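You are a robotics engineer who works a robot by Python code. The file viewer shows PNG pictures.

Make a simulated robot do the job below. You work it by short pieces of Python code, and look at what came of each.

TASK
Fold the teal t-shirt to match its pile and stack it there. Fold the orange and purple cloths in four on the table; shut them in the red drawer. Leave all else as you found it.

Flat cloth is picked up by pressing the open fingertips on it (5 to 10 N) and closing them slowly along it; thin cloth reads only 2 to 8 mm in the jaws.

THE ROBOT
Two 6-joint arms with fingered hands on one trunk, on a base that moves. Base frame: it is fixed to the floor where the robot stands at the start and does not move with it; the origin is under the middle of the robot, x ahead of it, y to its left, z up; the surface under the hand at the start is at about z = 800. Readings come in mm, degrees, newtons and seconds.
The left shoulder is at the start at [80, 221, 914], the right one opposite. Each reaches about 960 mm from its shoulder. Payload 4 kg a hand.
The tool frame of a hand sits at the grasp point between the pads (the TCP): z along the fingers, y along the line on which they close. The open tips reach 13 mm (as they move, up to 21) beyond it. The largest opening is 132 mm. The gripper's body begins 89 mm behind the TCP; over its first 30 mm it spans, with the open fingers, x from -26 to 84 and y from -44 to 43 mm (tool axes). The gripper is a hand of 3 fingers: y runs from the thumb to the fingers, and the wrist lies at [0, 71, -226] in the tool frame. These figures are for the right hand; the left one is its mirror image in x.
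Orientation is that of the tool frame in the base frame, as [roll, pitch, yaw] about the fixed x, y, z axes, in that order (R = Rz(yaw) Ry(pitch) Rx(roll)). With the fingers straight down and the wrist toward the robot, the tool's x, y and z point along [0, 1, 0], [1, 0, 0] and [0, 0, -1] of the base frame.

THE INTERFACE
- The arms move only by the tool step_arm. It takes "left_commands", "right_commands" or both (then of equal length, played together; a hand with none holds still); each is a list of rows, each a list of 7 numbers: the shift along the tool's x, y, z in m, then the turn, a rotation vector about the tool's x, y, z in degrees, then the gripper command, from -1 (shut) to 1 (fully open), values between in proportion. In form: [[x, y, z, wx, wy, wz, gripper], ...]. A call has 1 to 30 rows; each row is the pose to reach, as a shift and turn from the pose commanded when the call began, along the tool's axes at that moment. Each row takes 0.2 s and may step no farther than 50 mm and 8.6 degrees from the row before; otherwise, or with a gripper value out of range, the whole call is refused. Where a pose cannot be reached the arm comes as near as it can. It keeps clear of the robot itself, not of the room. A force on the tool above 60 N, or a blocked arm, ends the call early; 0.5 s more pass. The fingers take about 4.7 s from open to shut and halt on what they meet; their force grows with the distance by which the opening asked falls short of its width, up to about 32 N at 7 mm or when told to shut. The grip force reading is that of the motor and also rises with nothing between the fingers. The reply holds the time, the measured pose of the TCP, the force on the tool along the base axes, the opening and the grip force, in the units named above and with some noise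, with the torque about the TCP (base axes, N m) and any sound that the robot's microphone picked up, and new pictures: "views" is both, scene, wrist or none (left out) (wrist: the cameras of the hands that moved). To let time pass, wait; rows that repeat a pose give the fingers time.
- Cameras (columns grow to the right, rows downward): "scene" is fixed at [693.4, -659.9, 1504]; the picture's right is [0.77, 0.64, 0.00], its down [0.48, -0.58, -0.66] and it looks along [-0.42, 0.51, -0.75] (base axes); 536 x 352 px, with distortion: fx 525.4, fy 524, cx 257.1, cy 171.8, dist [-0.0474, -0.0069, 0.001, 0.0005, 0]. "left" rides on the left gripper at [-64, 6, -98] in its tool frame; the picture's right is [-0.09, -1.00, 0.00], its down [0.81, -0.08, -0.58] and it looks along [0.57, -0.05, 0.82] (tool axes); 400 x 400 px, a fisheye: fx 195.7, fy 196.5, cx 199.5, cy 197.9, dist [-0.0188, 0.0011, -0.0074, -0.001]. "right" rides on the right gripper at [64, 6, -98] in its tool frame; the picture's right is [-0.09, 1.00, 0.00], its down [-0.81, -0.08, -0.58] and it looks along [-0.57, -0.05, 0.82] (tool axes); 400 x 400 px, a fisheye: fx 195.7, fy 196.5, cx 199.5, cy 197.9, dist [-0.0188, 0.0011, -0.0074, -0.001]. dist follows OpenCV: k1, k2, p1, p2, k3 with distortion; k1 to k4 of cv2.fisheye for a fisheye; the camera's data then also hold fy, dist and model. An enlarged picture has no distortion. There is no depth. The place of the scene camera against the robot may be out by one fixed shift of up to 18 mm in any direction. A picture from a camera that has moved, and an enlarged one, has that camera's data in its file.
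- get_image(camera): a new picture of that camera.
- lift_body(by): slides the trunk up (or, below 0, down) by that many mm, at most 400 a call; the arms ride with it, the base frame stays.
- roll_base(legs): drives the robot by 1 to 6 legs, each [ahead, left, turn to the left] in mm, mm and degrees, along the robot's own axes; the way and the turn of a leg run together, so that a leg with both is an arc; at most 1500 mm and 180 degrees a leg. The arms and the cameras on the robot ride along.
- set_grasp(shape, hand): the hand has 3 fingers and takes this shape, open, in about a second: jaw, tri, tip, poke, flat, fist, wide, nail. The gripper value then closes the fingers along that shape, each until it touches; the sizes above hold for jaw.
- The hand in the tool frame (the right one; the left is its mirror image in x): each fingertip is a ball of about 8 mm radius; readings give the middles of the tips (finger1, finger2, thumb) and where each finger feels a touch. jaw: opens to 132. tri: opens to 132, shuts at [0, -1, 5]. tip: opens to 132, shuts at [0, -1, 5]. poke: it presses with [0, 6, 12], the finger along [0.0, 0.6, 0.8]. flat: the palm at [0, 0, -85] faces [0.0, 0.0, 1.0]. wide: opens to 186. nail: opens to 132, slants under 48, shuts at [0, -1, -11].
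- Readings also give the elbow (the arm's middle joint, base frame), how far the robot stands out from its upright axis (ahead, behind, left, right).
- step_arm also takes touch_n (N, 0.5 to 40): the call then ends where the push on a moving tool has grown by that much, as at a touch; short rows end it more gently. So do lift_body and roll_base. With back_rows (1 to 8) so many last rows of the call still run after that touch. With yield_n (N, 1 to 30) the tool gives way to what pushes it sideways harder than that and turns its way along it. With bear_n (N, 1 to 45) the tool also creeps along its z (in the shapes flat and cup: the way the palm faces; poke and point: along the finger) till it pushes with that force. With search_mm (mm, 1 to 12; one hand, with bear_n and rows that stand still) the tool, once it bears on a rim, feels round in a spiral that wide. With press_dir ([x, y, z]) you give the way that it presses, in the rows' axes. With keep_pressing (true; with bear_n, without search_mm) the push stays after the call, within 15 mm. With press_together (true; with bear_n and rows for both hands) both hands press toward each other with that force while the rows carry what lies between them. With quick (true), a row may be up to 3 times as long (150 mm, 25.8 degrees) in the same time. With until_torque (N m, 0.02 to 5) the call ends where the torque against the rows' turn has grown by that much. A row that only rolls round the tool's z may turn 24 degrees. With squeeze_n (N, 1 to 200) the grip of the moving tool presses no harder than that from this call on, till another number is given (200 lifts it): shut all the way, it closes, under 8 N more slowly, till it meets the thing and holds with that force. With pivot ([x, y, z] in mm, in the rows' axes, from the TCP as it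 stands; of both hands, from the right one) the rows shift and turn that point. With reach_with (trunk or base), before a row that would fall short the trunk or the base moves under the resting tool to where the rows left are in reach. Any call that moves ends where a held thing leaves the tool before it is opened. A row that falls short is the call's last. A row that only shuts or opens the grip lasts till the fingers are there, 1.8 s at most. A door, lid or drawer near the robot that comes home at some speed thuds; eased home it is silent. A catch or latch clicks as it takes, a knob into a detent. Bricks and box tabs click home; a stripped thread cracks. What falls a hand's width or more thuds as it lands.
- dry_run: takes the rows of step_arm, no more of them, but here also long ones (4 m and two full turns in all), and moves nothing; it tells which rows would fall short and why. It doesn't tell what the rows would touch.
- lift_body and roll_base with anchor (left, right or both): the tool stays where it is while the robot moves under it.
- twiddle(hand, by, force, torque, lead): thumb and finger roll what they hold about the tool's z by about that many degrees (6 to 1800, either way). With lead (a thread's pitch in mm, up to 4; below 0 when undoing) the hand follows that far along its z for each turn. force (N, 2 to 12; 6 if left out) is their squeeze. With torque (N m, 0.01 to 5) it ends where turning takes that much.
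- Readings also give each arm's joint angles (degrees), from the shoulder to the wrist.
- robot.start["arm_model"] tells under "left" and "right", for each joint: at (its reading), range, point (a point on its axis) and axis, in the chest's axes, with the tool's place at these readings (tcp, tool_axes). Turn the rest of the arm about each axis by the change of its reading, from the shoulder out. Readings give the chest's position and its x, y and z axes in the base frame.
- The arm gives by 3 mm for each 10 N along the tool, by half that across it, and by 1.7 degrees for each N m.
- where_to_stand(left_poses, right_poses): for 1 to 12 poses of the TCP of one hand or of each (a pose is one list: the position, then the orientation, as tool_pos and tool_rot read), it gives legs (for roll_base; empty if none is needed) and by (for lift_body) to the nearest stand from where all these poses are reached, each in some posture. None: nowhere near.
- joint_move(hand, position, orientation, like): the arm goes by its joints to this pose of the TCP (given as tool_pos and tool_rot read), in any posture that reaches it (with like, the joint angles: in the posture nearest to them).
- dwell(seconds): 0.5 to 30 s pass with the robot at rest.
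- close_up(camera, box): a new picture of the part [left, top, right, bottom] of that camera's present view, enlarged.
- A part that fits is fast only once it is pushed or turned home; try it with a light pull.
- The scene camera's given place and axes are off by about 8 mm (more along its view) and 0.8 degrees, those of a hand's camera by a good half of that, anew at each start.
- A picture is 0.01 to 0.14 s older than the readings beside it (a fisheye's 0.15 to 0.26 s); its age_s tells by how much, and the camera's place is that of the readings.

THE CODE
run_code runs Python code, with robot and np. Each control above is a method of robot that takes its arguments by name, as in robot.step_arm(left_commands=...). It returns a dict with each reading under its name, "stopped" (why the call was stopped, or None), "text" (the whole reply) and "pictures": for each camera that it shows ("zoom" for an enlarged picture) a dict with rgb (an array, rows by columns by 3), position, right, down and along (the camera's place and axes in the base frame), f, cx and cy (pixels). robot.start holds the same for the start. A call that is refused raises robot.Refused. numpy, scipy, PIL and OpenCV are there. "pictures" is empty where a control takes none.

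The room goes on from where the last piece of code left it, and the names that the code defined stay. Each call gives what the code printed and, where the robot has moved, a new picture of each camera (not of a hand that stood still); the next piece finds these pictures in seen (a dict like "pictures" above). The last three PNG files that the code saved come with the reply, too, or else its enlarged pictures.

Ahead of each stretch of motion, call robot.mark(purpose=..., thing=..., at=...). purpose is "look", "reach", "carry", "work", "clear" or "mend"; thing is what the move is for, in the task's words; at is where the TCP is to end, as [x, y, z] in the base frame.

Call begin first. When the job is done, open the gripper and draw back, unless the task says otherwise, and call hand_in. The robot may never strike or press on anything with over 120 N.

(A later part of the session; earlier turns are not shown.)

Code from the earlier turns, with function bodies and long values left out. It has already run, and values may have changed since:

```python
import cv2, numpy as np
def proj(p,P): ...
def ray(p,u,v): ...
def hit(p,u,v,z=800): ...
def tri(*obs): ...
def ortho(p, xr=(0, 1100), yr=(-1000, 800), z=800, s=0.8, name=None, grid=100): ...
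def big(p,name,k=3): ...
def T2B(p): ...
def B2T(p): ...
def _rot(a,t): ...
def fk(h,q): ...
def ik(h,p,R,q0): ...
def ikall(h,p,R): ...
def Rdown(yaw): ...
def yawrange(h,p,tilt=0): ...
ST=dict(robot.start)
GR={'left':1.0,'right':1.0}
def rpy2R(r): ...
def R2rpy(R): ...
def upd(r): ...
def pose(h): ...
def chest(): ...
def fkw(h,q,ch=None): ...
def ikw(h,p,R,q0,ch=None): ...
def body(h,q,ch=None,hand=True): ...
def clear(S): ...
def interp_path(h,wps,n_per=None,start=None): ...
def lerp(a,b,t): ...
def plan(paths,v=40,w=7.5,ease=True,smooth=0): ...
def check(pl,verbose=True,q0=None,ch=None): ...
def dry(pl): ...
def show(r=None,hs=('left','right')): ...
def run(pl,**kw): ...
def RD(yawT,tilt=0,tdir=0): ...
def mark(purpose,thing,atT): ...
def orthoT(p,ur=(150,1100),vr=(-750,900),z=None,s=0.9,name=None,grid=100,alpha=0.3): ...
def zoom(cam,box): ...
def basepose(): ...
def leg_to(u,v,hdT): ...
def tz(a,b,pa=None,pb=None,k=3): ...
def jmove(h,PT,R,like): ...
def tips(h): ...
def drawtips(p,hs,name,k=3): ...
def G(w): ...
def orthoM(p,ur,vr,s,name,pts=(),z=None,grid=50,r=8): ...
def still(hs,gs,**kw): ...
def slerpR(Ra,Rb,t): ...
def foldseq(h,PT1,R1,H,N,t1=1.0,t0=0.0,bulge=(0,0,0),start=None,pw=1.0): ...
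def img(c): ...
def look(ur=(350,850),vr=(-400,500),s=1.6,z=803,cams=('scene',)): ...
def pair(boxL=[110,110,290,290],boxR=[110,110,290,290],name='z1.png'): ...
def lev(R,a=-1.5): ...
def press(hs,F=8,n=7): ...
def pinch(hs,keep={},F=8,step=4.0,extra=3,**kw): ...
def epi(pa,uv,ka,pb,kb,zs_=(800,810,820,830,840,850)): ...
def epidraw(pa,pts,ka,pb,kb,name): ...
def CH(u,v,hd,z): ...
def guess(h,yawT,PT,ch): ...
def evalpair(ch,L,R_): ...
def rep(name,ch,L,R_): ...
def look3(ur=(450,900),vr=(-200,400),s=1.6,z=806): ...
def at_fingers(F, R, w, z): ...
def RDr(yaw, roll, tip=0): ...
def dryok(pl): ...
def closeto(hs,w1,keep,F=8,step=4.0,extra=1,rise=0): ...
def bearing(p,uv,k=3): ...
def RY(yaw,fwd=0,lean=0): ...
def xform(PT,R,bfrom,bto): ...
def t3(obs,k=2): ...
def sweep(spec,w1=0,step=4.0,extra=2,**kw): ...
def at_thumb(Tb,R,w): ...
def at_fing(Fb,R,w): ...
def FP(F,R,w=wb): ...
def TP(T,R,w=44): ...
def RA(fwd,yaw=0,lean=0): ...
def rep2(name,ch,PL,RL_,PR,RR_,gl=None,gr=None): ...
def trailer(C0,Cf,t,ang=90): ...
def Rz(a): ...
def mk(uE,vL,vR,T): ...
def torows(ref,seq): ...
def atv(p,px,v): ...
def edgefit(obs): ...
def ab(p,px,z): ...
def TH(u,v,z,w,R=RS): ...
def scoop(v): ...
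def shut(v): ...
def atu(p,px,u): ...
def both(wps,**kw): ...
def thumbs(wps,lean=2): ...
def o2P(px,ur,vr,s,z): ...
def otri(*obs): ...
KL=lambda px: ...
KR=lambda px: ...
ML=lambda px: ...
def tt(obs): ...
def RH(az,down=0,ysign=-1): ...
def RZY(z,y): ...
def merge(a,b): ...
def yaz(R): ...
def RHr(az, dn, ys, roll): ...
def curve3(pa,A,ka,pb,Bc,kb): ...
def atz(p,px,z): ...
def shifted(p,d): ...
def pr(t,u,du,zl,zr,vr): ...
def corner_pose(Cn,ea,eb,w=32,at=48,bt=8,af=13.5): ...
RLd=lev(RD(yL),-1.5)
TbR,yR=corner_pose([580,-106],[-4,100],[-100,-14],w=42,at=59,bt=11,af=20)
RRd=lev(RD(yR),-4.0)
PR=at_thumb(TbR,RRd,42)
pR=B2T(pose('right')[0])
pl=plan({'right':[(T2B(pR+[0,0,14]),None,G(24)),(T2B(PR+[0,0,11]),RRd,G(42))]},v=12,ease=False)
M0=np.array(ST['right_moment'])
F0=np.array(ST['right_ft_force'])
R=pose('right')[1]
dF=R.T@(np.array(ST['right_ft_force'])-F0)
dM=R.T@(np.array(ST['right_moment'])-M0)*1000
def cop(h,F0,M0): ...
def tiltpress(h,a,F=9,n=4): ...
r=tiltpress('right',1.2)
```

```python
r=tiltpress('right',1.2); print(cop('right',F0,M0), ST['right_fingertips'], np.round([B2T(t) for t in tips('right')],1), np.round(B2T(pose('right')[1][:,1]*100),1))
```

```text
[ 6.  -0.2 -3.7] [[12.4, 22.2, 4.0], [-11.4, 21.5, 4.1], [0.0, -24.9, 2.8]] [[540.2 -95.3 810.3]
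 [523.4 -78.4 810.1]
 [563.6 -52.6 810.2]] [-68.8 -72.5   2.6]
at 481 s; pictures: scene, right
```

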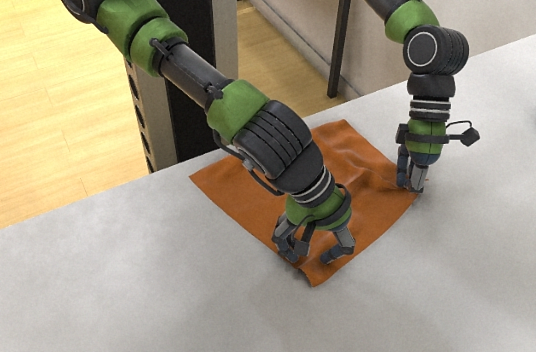

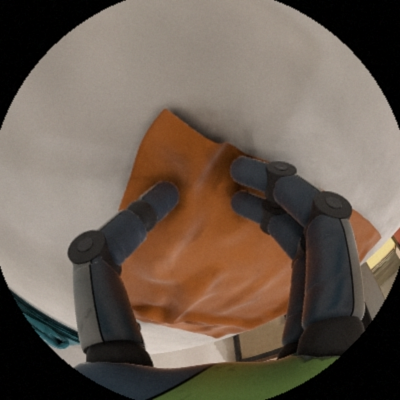

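```python
print(ST['right_gripper_width']); GR['right']=G(30)
r=pinch(['right'],{'right':0},8); show(r); pair(); big(img('scene'),'s.png',2)
```

```text
35.4
left T [503.2 153.5 813.2] yaw 147 z [  -2.    1. -100.] F [-1.2  0.8  0.9] w 5.5 gf 31.7 q [  0.  -6.  87.  26. -51. 136.]
right T [546.5 -71.1 810.5] yaw -133 z [  -2.   -2. -100.] F [-1.3 -1.4  8.1] w 3.1 gf 32.0 q [-19.   7.  73.  23. -47. 142.]
t 485.7 chestT [  35.   -31.8 1505. ] base [15.2, -43.9, -23.3]
at 486 s; pictures: scene, right, z1.png, s.png
```

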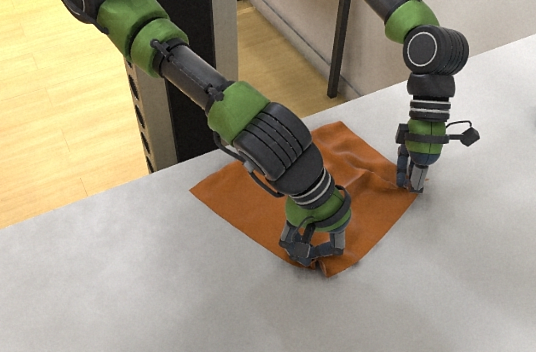

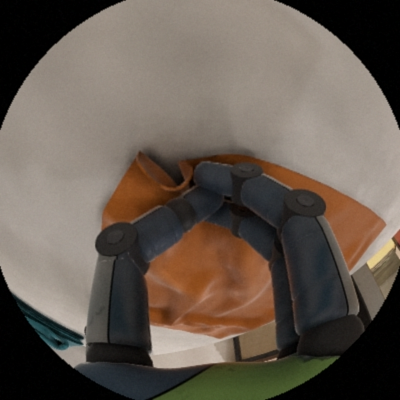

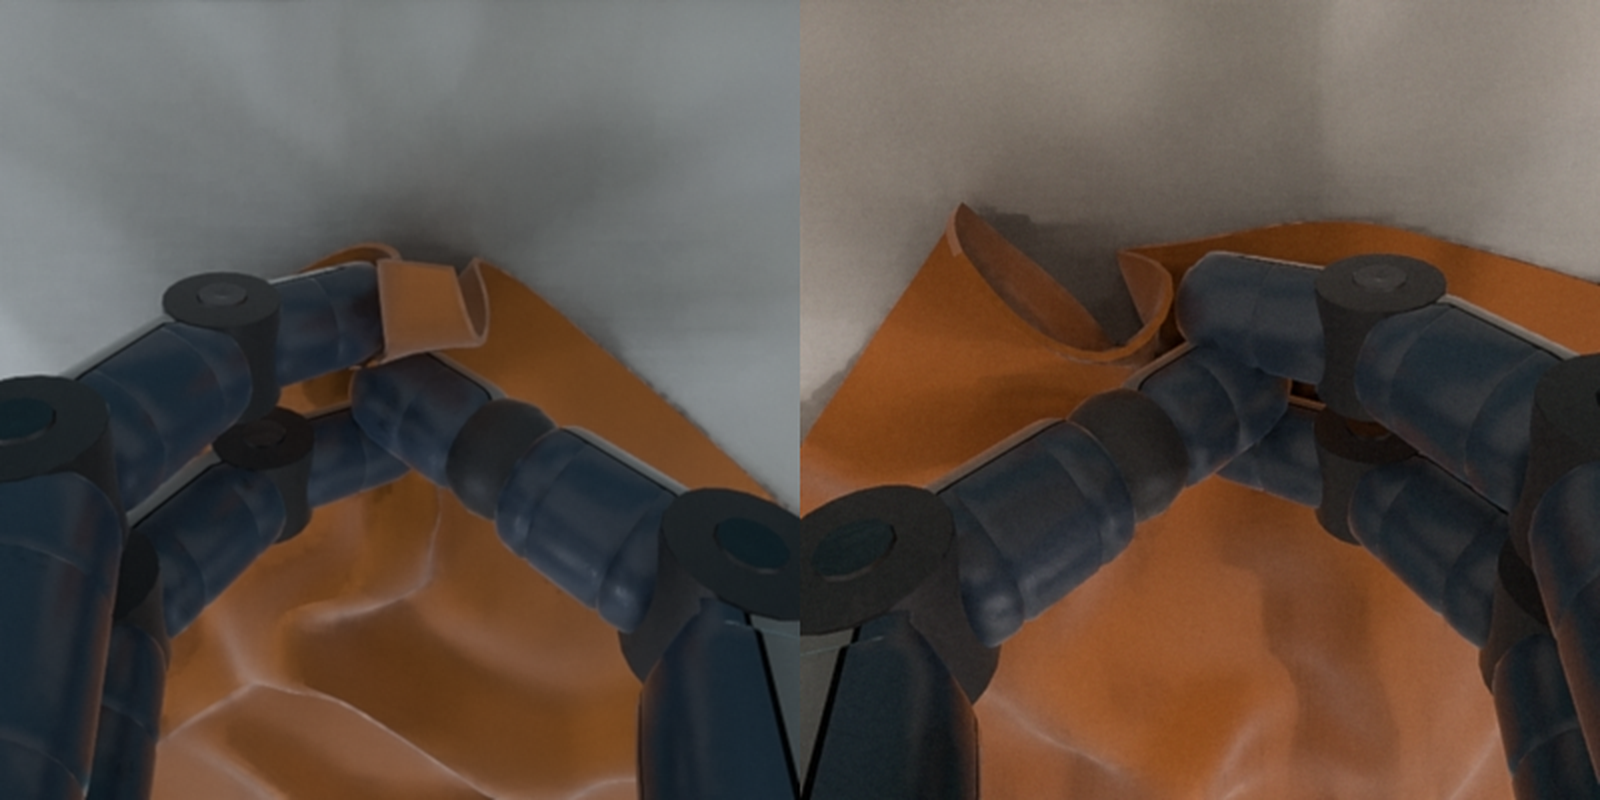

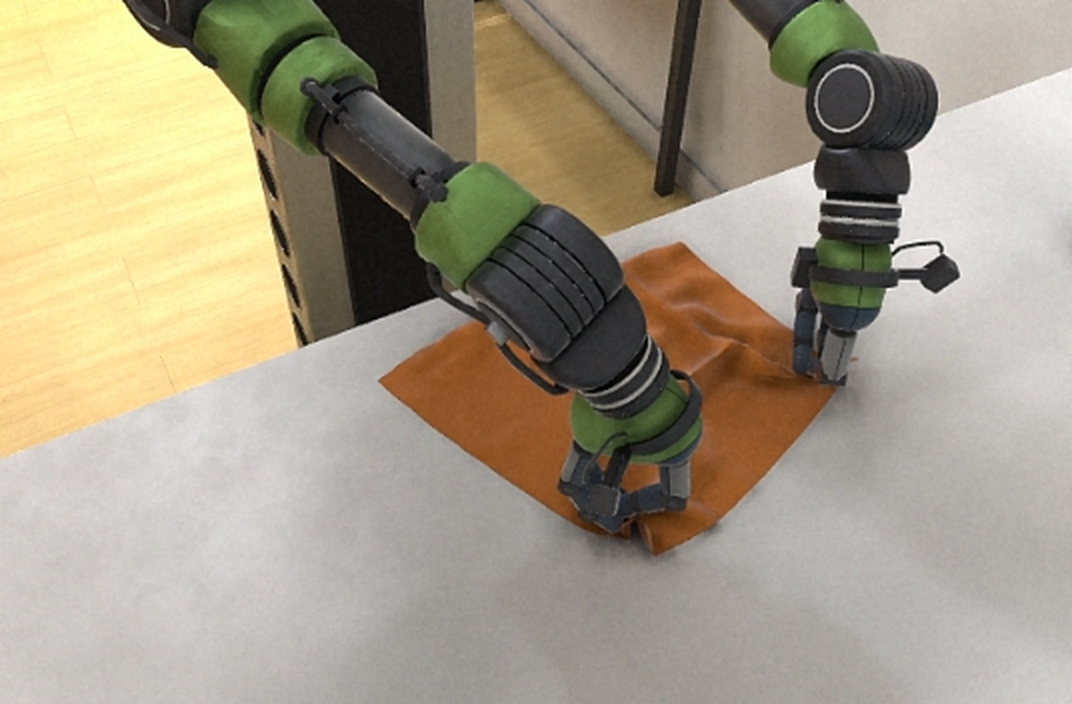

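```python
pL=B2T(pose('left')[0]); pR=B2T(pose('right')[0]); mark('carry','orange cloth',pR+[0,0,35])
r=run(plan({'left':[(T2B(pL+[0,0,35]),None,None)],'right':[(T2B(pR+[0,0,35]),None,None)]},v=14)); show(r); pair(); big(zoom('scene',[240,170,440,300]),'s.png',2)
```

```text
STOPPED: stopped in row 4 (right hand): the held thing left the tool; the commanded pose is now the measured one
STOPPED: stopped in row 4 (right hand): the held thing left the tool; the commanded pose is now the measured one
left T [503.2 153.5 845.3] yaw 147 z [  -2.    1. -100.] F [-1.9  1.6 -0.2] w 5.3 gf 31.8 q [  0.  -7.  94.  24. -56. 139.]
right T [546.  -70.8 840.1] yaw -133 z [  -2.   -3. -100.] F [ 0.1 -0.5  0. ] w 0.0 gf 16.2 q [-20.   5.  80.  21. -52. 145.]
t 486.9 chestT [  36.1  -31.6 1504.9] base [15.3, -43.9, -23.3]
at 487 s; pictures: scene, right, left, z1.png, s.png
```

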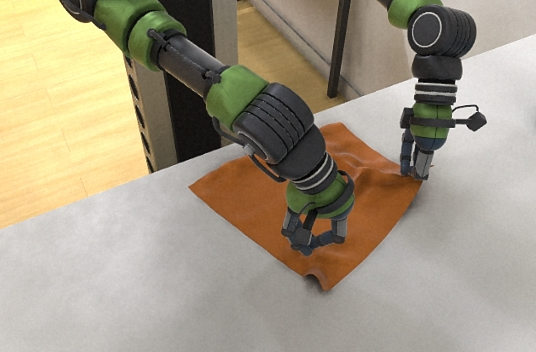

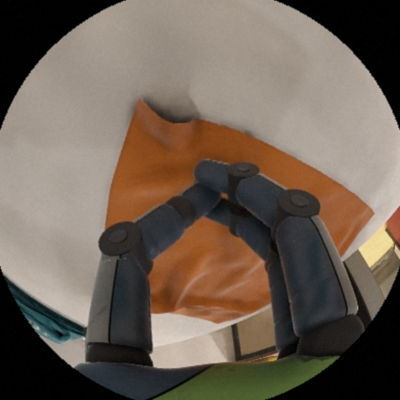

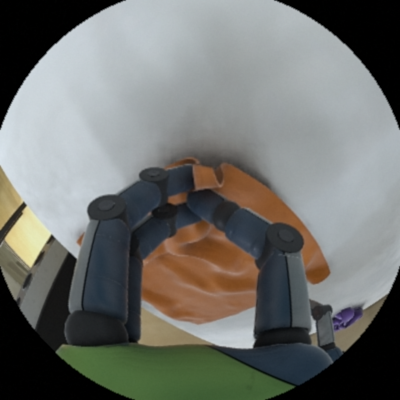

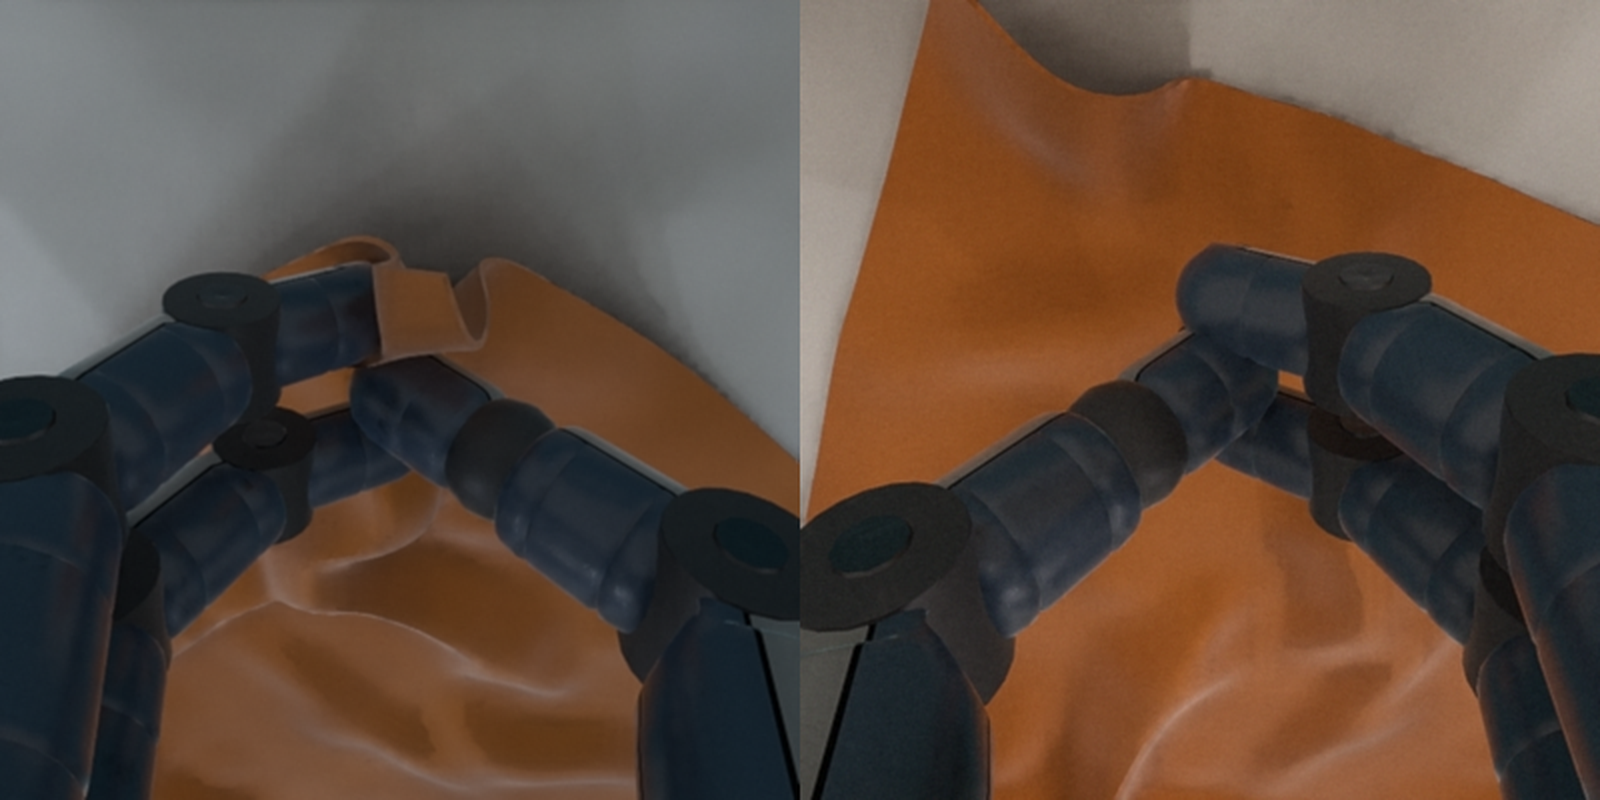

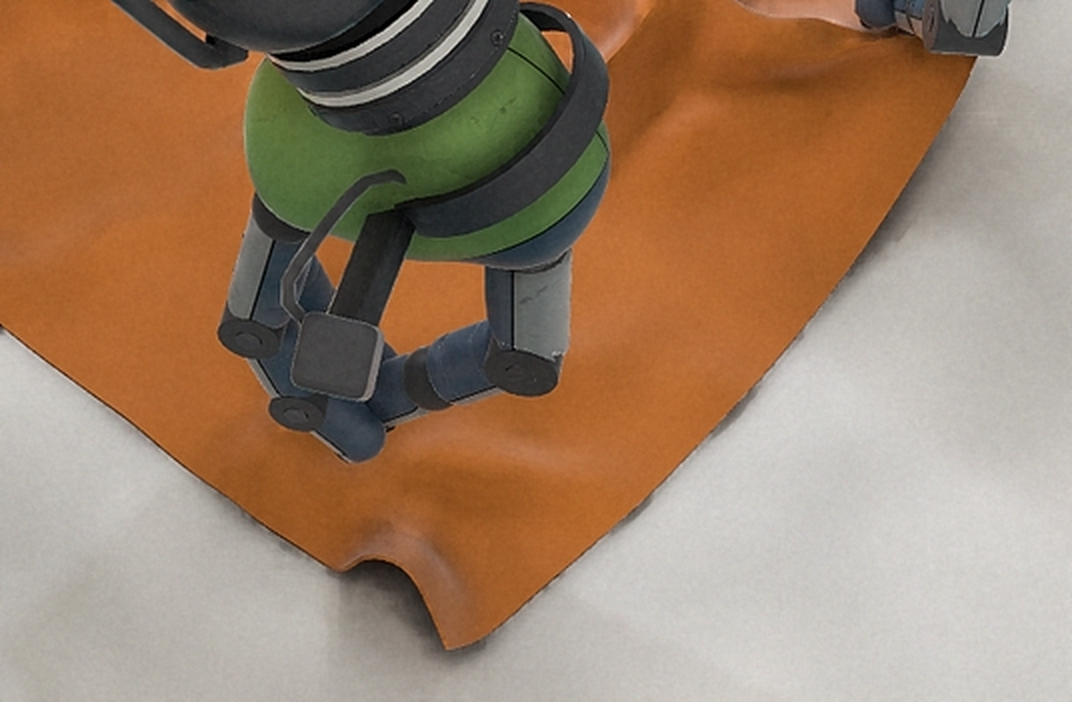

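```python
Rz1=zoom('right',[90,70,250,230]); Sz=zoom('scene',[280,245,360,298]); big(Sz,'s.png',2); big(Rz1,'r.png',2)
orthoM(Rz1,ur=(500,650),vr=(-140,10),s=5.5,name='o2.png',pts=[B2T(t) for t in tips('right')],z=803)
```

```text
at 487 s; pictures: s.png, r.png, o2.png
```

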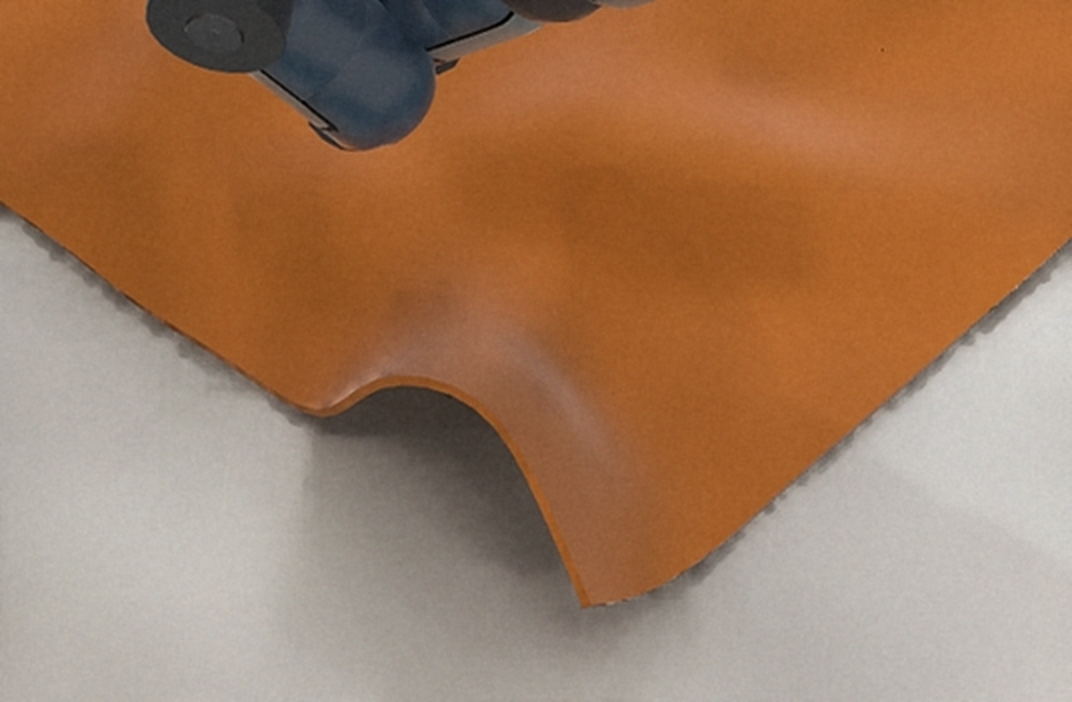

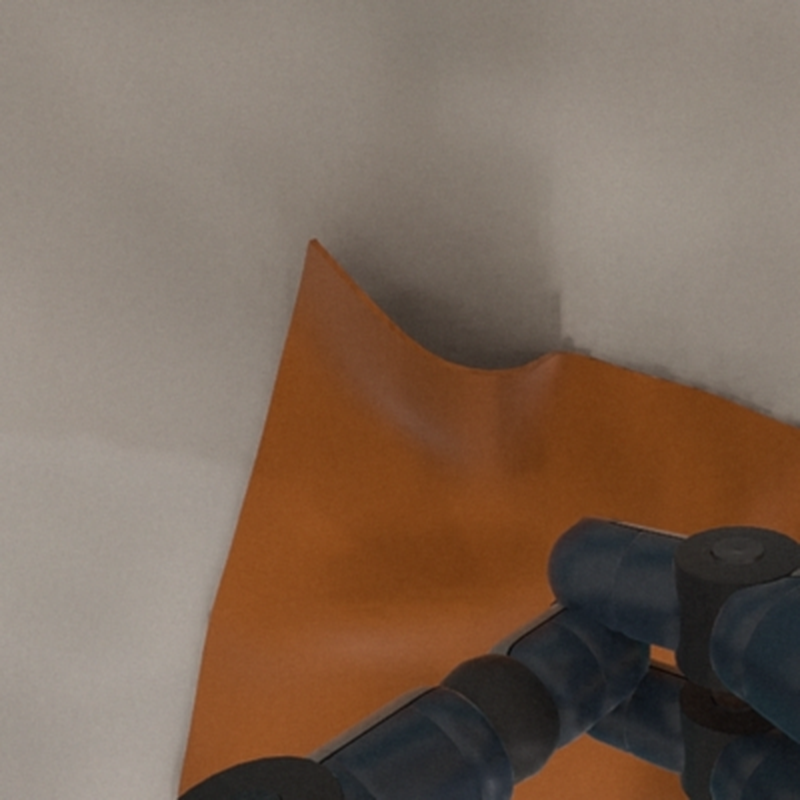

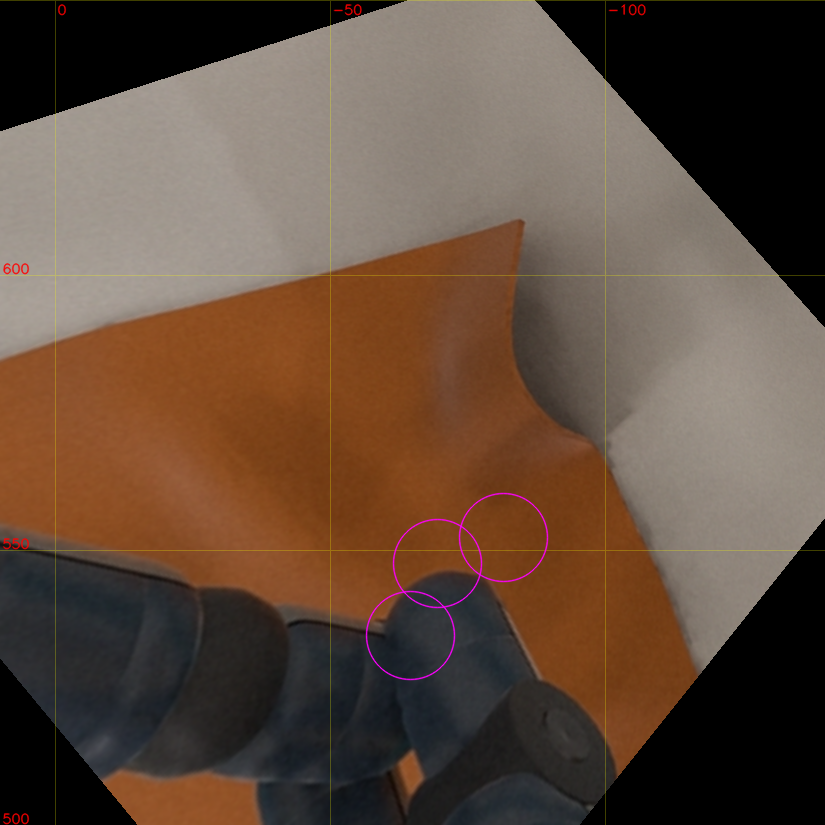

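```python
def pinch2(h,F=7,tilt=-2.0,keep=0,step=4.0,extra=3):
    w=(GR[h]+1)*66; n=int(np.ceil(w/step)); rows=[]
    for k in range(1,n+extra+1):
        t=min(1,k/n); rows.append([0,float(keep*min(w*t,w-2)/2000),0,float(tilt*t),0,0,float(G(w*(1-t)))])
    r=upd(robot.step_arm(**{h+'_commands':rows},bear_n=F)); GR[h]=-1; return r
RRd=lev(RD(-135),-3.0); PR=np.array([576,-77,819.]); GR['right']=-1
mark('mend','orange cloth',PR)
pl={'right':[(T2B([556,-73,842]),RRd,G(14)),(T2B([570,-76,840]),RRd,G(30)),(T2B(PR+[0,0,16]),RRd,G(30)),(T2B(PR+[0,0,16]),RRd,G(30))]}
r=run(pl); M0=np.array(ST['right_moment']); F0=np.array(ST['right_ft_force']); print(ST['right_gripper_width'])
r=run({'right':[(T2B(PR+[0,0,6]),RRd,G(30)),(T2B(PR),RRd,G(30))]})
r=press(['right'],6,4); print(cop('right',F0,M0), np.round([B2T(t) for t in tips('right')],1))
big(zoom('right',[110,110,290,290]),'r.png',2); big(zoom('scene',[270,235,370,300]),'s.png',2)
```

```text
31.2
[  6.4  -7.8 -21.7] [[ 569.  -101.5  811.1]
 [ 551.2  -84.3  811.9]
 [ 592.   -60.3  810.9]]
at 491 s; pictures: scene, right, r.png, s.png
```

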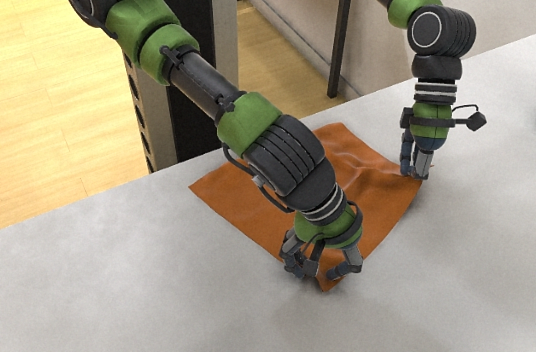

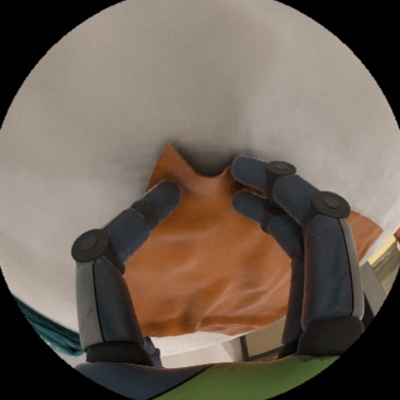

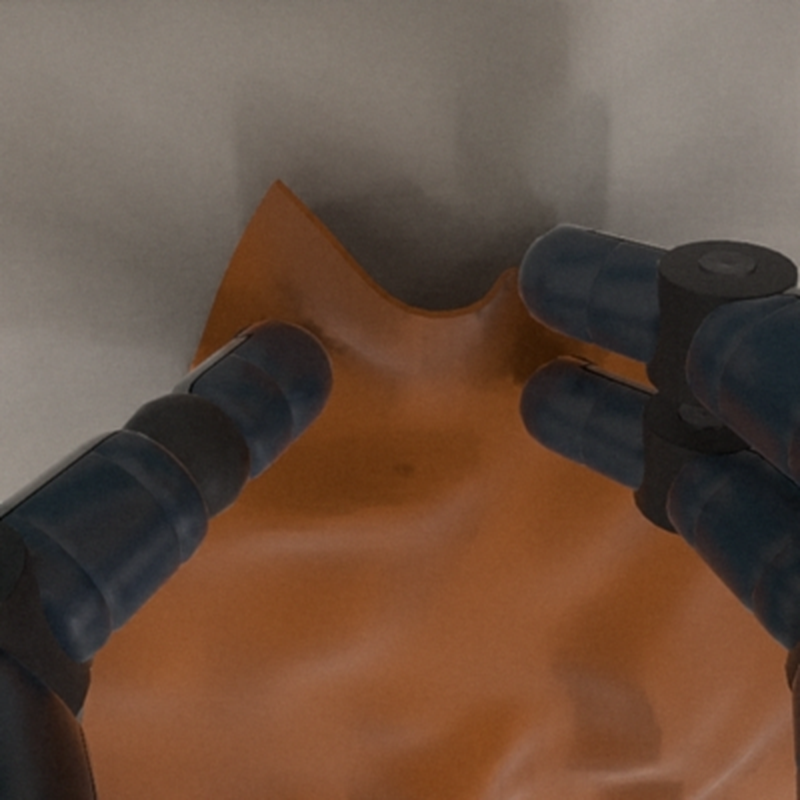

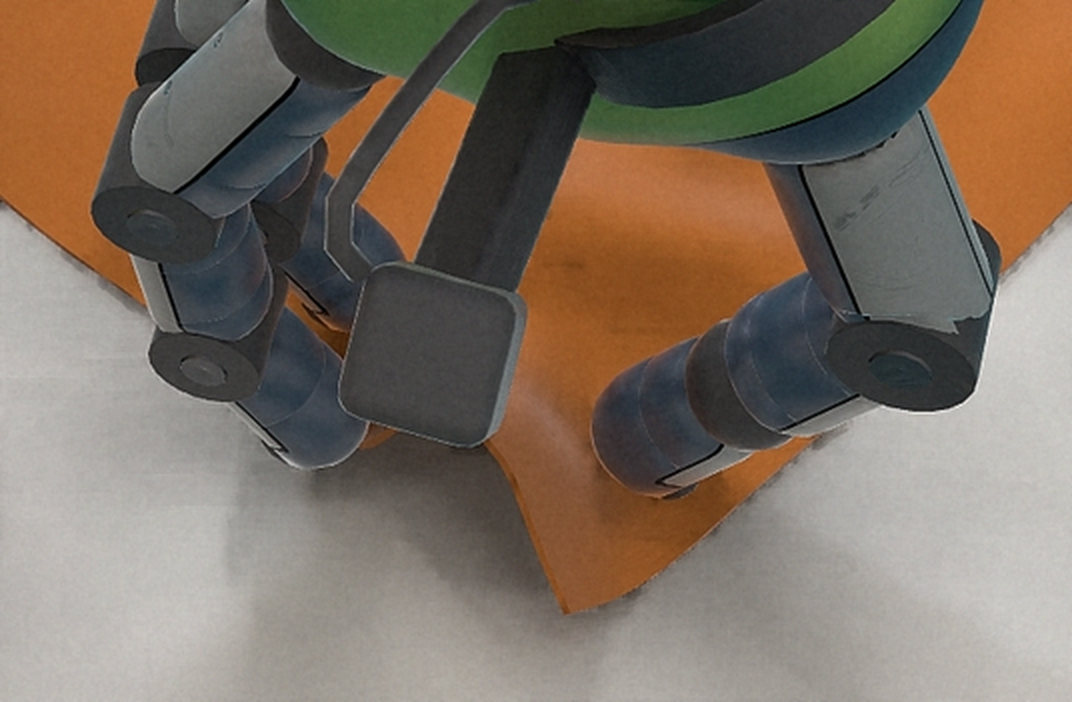

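```python
r=pinch2('right',F=7,tilt=0.0); show(r); pair()
```

```text
left T [503.2 153.7 845.7] yaw 147 z [  -2.    1. -100.] F [-1.7  1.7 -0.2] w 5.3 gf 31.8 q [  0.  -7.  94.  24. -56. 139.]
right T [576.4 -77.1 811.5] yaw -135 z [  -3.   -3. -100.] F [-0.3 -0.6  6.6] w 8.4 gf 31.9 q [-18.  12.  67.  22. -47. 142.]
t 495.0 chestT [  35.5  -31.6 1504.9] base [15.2, -43.9, -23.3]
at 495 s; pictures: scene, right, z1.png
```

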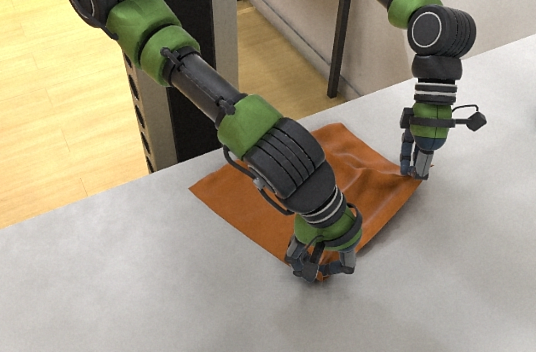

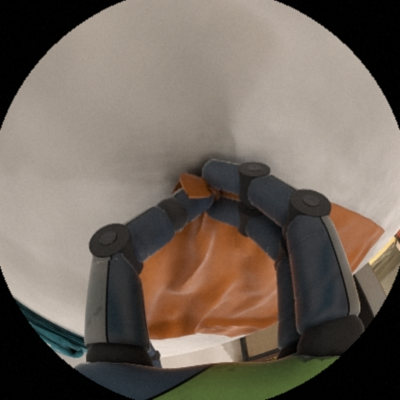

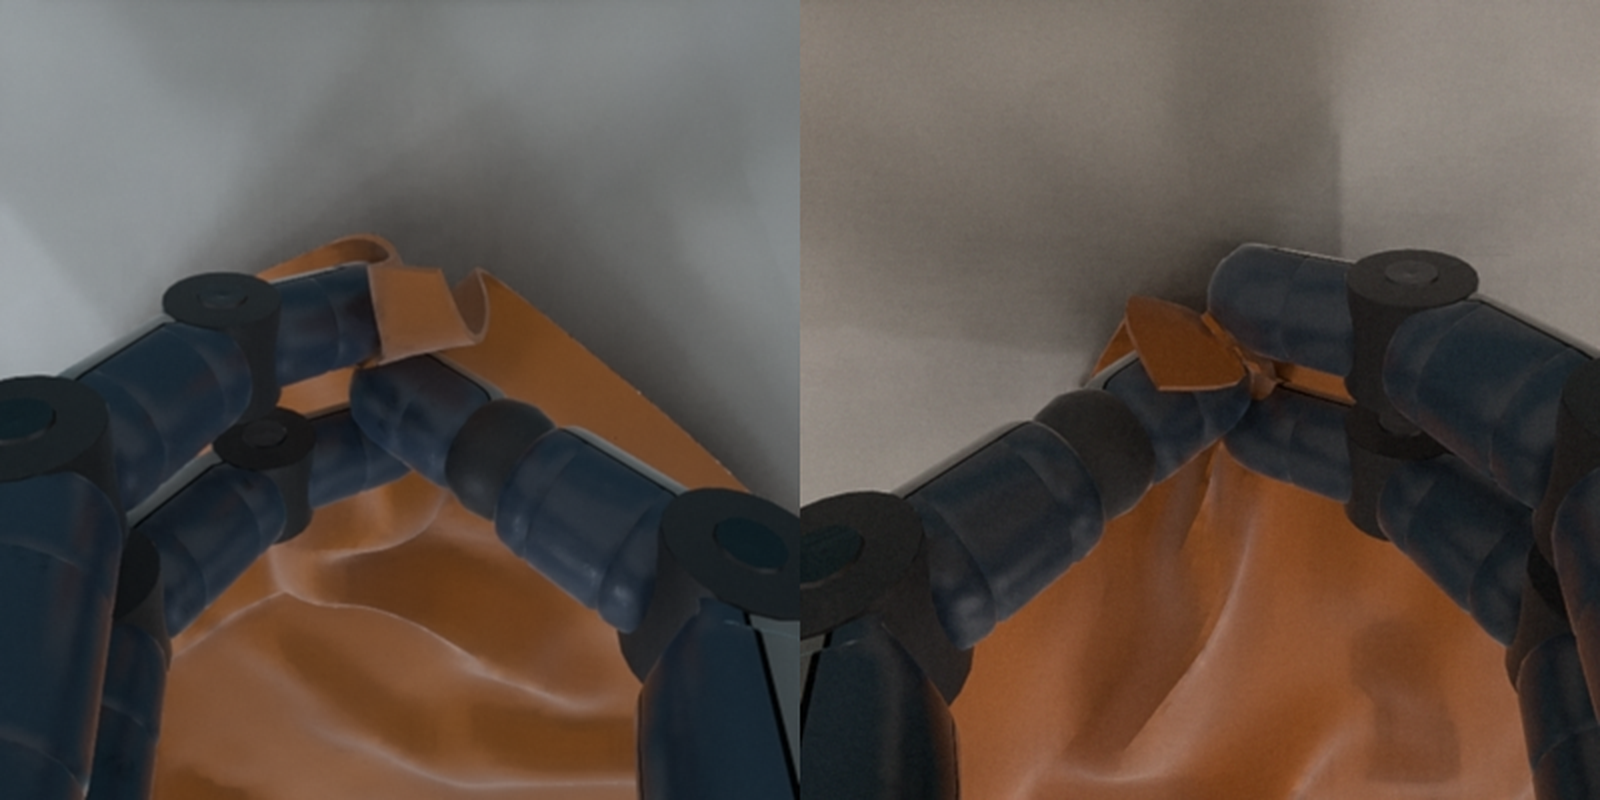

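```python
pL=B2T(pose('left')[0]); pR=B2T(pose('right')[0])
RL1=RD(140,12,0); RR1=RD(-140,12,0)
pl=plan({'left':[(T2B([515,152,890]),None,None),(T2B([570,145,1020]),slerpR(RLd,RL1,0.6),None),(T2B([650,142,1135]),RL1,None)],
         'right':[(T2B([575,-82,880]),None,None),(T2B([590,-98,1020]),slerpR(RRd,RR1,0.6),None),(T2B([650,-102,1135]),RR1,None)]},v=32,smooth=1); check(pl)
if dryok(pl):
    mark('carry','orange cloth',[650,-102,1135]); r=run(pl); show(r)
    big(img('scene'),'s.png',2); big(img('right'),'r.png',2); big(img('left'),'l.png',2)
```

```text
left rows 13 ikerr 0.0 jump 3 clear {'table': 131, 'wallL': 564, 'wallR': 757, 'wallB': 368} 
   qmin [ -0.  -6.  95.  22. -85. 140.] qmax [  0.  17. 113.  24. -57. 145.] end [ -0.  17. 112.  24. -85. 145.]
right rows 13 ikerr 0.0 jump 6 clear {'table': 103, 'wallL': 846, 'wallR': 367, 'wallB': 368} 
   qmin [-17.   7.  71.  15. -80. 143.] qmax [-14.  19. 109.  22. -50. 155.] end [-14.  19. 109.  15. -80. 155.]
   arm-arm 118
left T [ 649.7  142.1 1135. ] yaw 140 z [ 21.   0. -98.] F [-1.9  1.4 -0.2] w 5.3 gf 32.1 q [ -0.  17. 113.  24. -85. 146.]
right T [ 650.4 -101.9 1132.3] yaw -140 z [ 20.  -1. -98.] F [ 0.4 -0.1  0.4] w 8.1 gf 32.4 q [-14.  19. 110.  14. -81. 155.]
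t 498.4 chestT [  37.1  -31.6 1504.9] base [15.2, -43.9, -23.3]
at 501 s; pictures: scene, right, left, s.png, r.png, l.png
```

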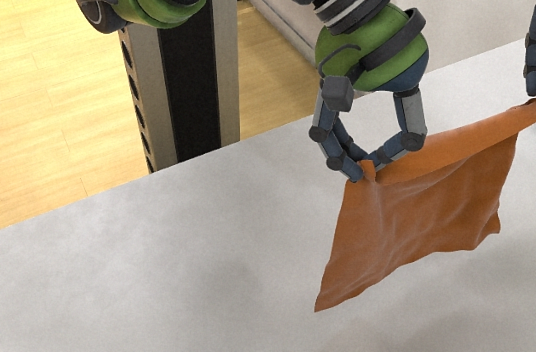

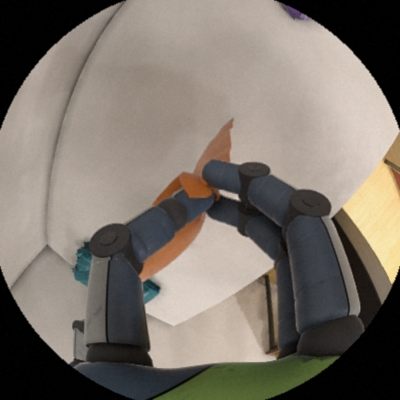

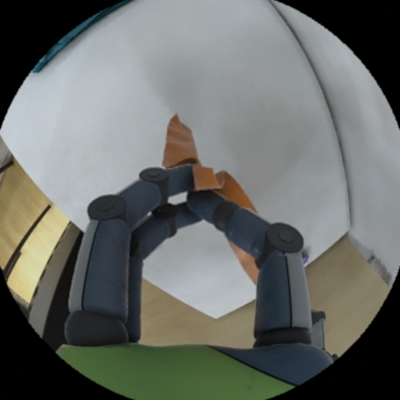

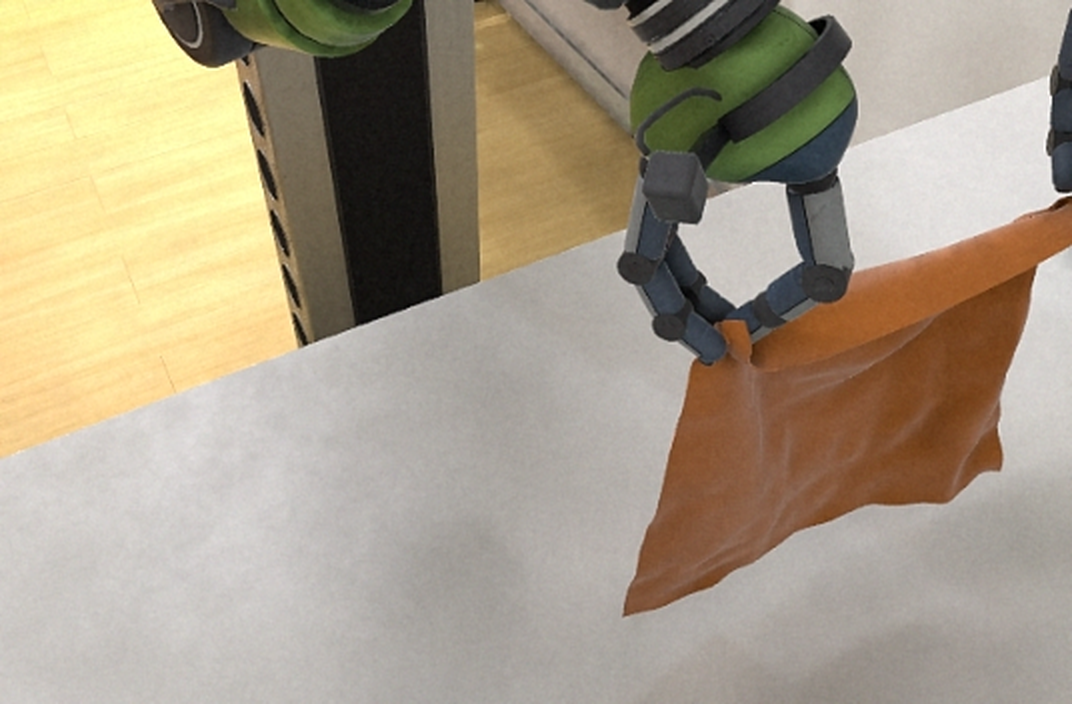

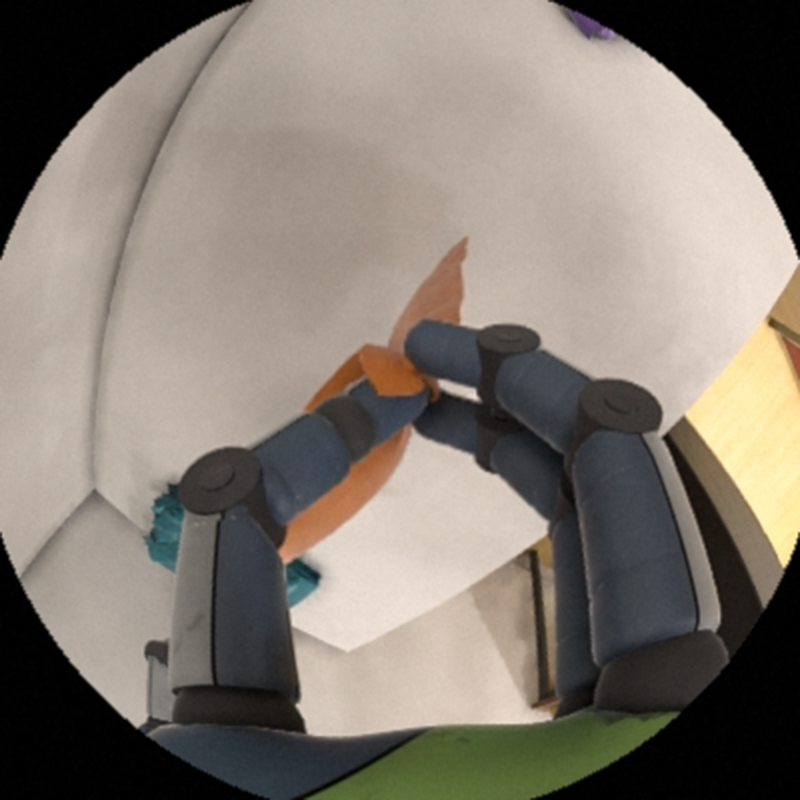

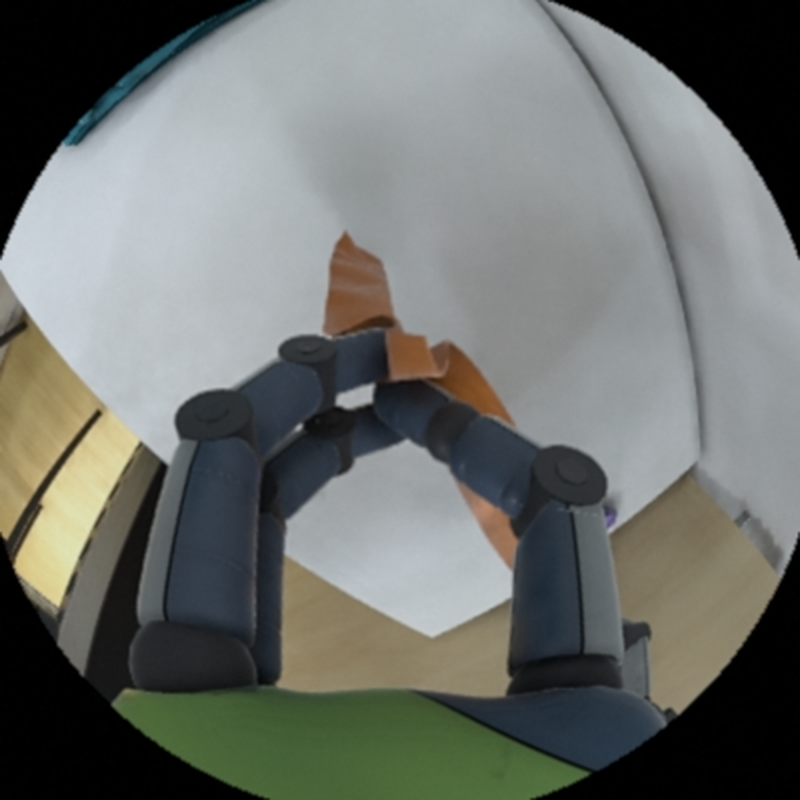

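```python
S=img('scene'); Rr=img('right'); Ll=img('left')
print('D',tt([(S,(624,616),2),(Rr,(467,237),2)]))
print('C',tt([(S,(1001,471),2),(Ll,(346,231),2)]))
```

```text
D (array([ 649., -131.,  880.]), array([2., 2.]))
C (array([670., 171., 876.]), array([8.7, 8.7]))
at 501 s; pictures: none, as the robot has not moved
```

```python
RL2=RD(140); RR2=RD(-140)
W=[(672,1085,0),(640,1052,0.2),(585,1025,0.4),(510,965,0.7),(445,905,1)]
pl=plan({'left':[(T2B([u,142,z+1]),slerpR(RL1,RL2,t),None) for u,z,t in W],'right':[(T2B([u,-102,z]),slerpR(RR1,RR2,t),None) for u,z,t in W]},v=26,smooth=1); check(pl)
if dryok(pl):
    mark('work','orange cloth',[445,-102,905]); r=run(pl); show(r)
    look3(ur=(400,720),vr=(-200,240),s=2.2,z=803)
```

```text
left rows 15 ikerr 0.0 jump 3 clear {'table': 181, 'wallL': 564, 'wallR': 756, 'wallB': 355} 
   qmin [ -0. -16. 105.  24. -83. 136.] qmax [ -0.  17. 114.  27. -66. 144.] end [ -0. -16. 112.  27. -66. 136.]
right rows 15 ikerr 0.0 jump 3 clear {'table': 180, 'wallL': 873, 'wallR': 327, 'wallB': 354} 
   qmin [-21. -13. 102.  14. -78. 152.] qmax [-13.  19. 111.  16. -59. 157.] end [-21. -13. 109.  14. -59. 157.]
   arm-arm 119
left T [445. 143. 906.] yaw 140 z [  -0.   -0. -100.] F [-2.3  1.2  0. ] w 5.3 gf 31.5 q [  0. -16. 112.  27. -66. 135.]
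right T [ 445.9 -102.3  904.1] yaw -140 z [   1.    0. -100.] F [0.5 0.1 0.5] w 8.1 gf 31.9 q [-21. -13. 109.  14. -58. 157.]
t 504.8 chestT [  34.6  -31.9 1504.9] base [15.3, -43.9, -23.3]
at 505 s; pictures: scene, right, left, o1.png, o2.png, o3.png
```

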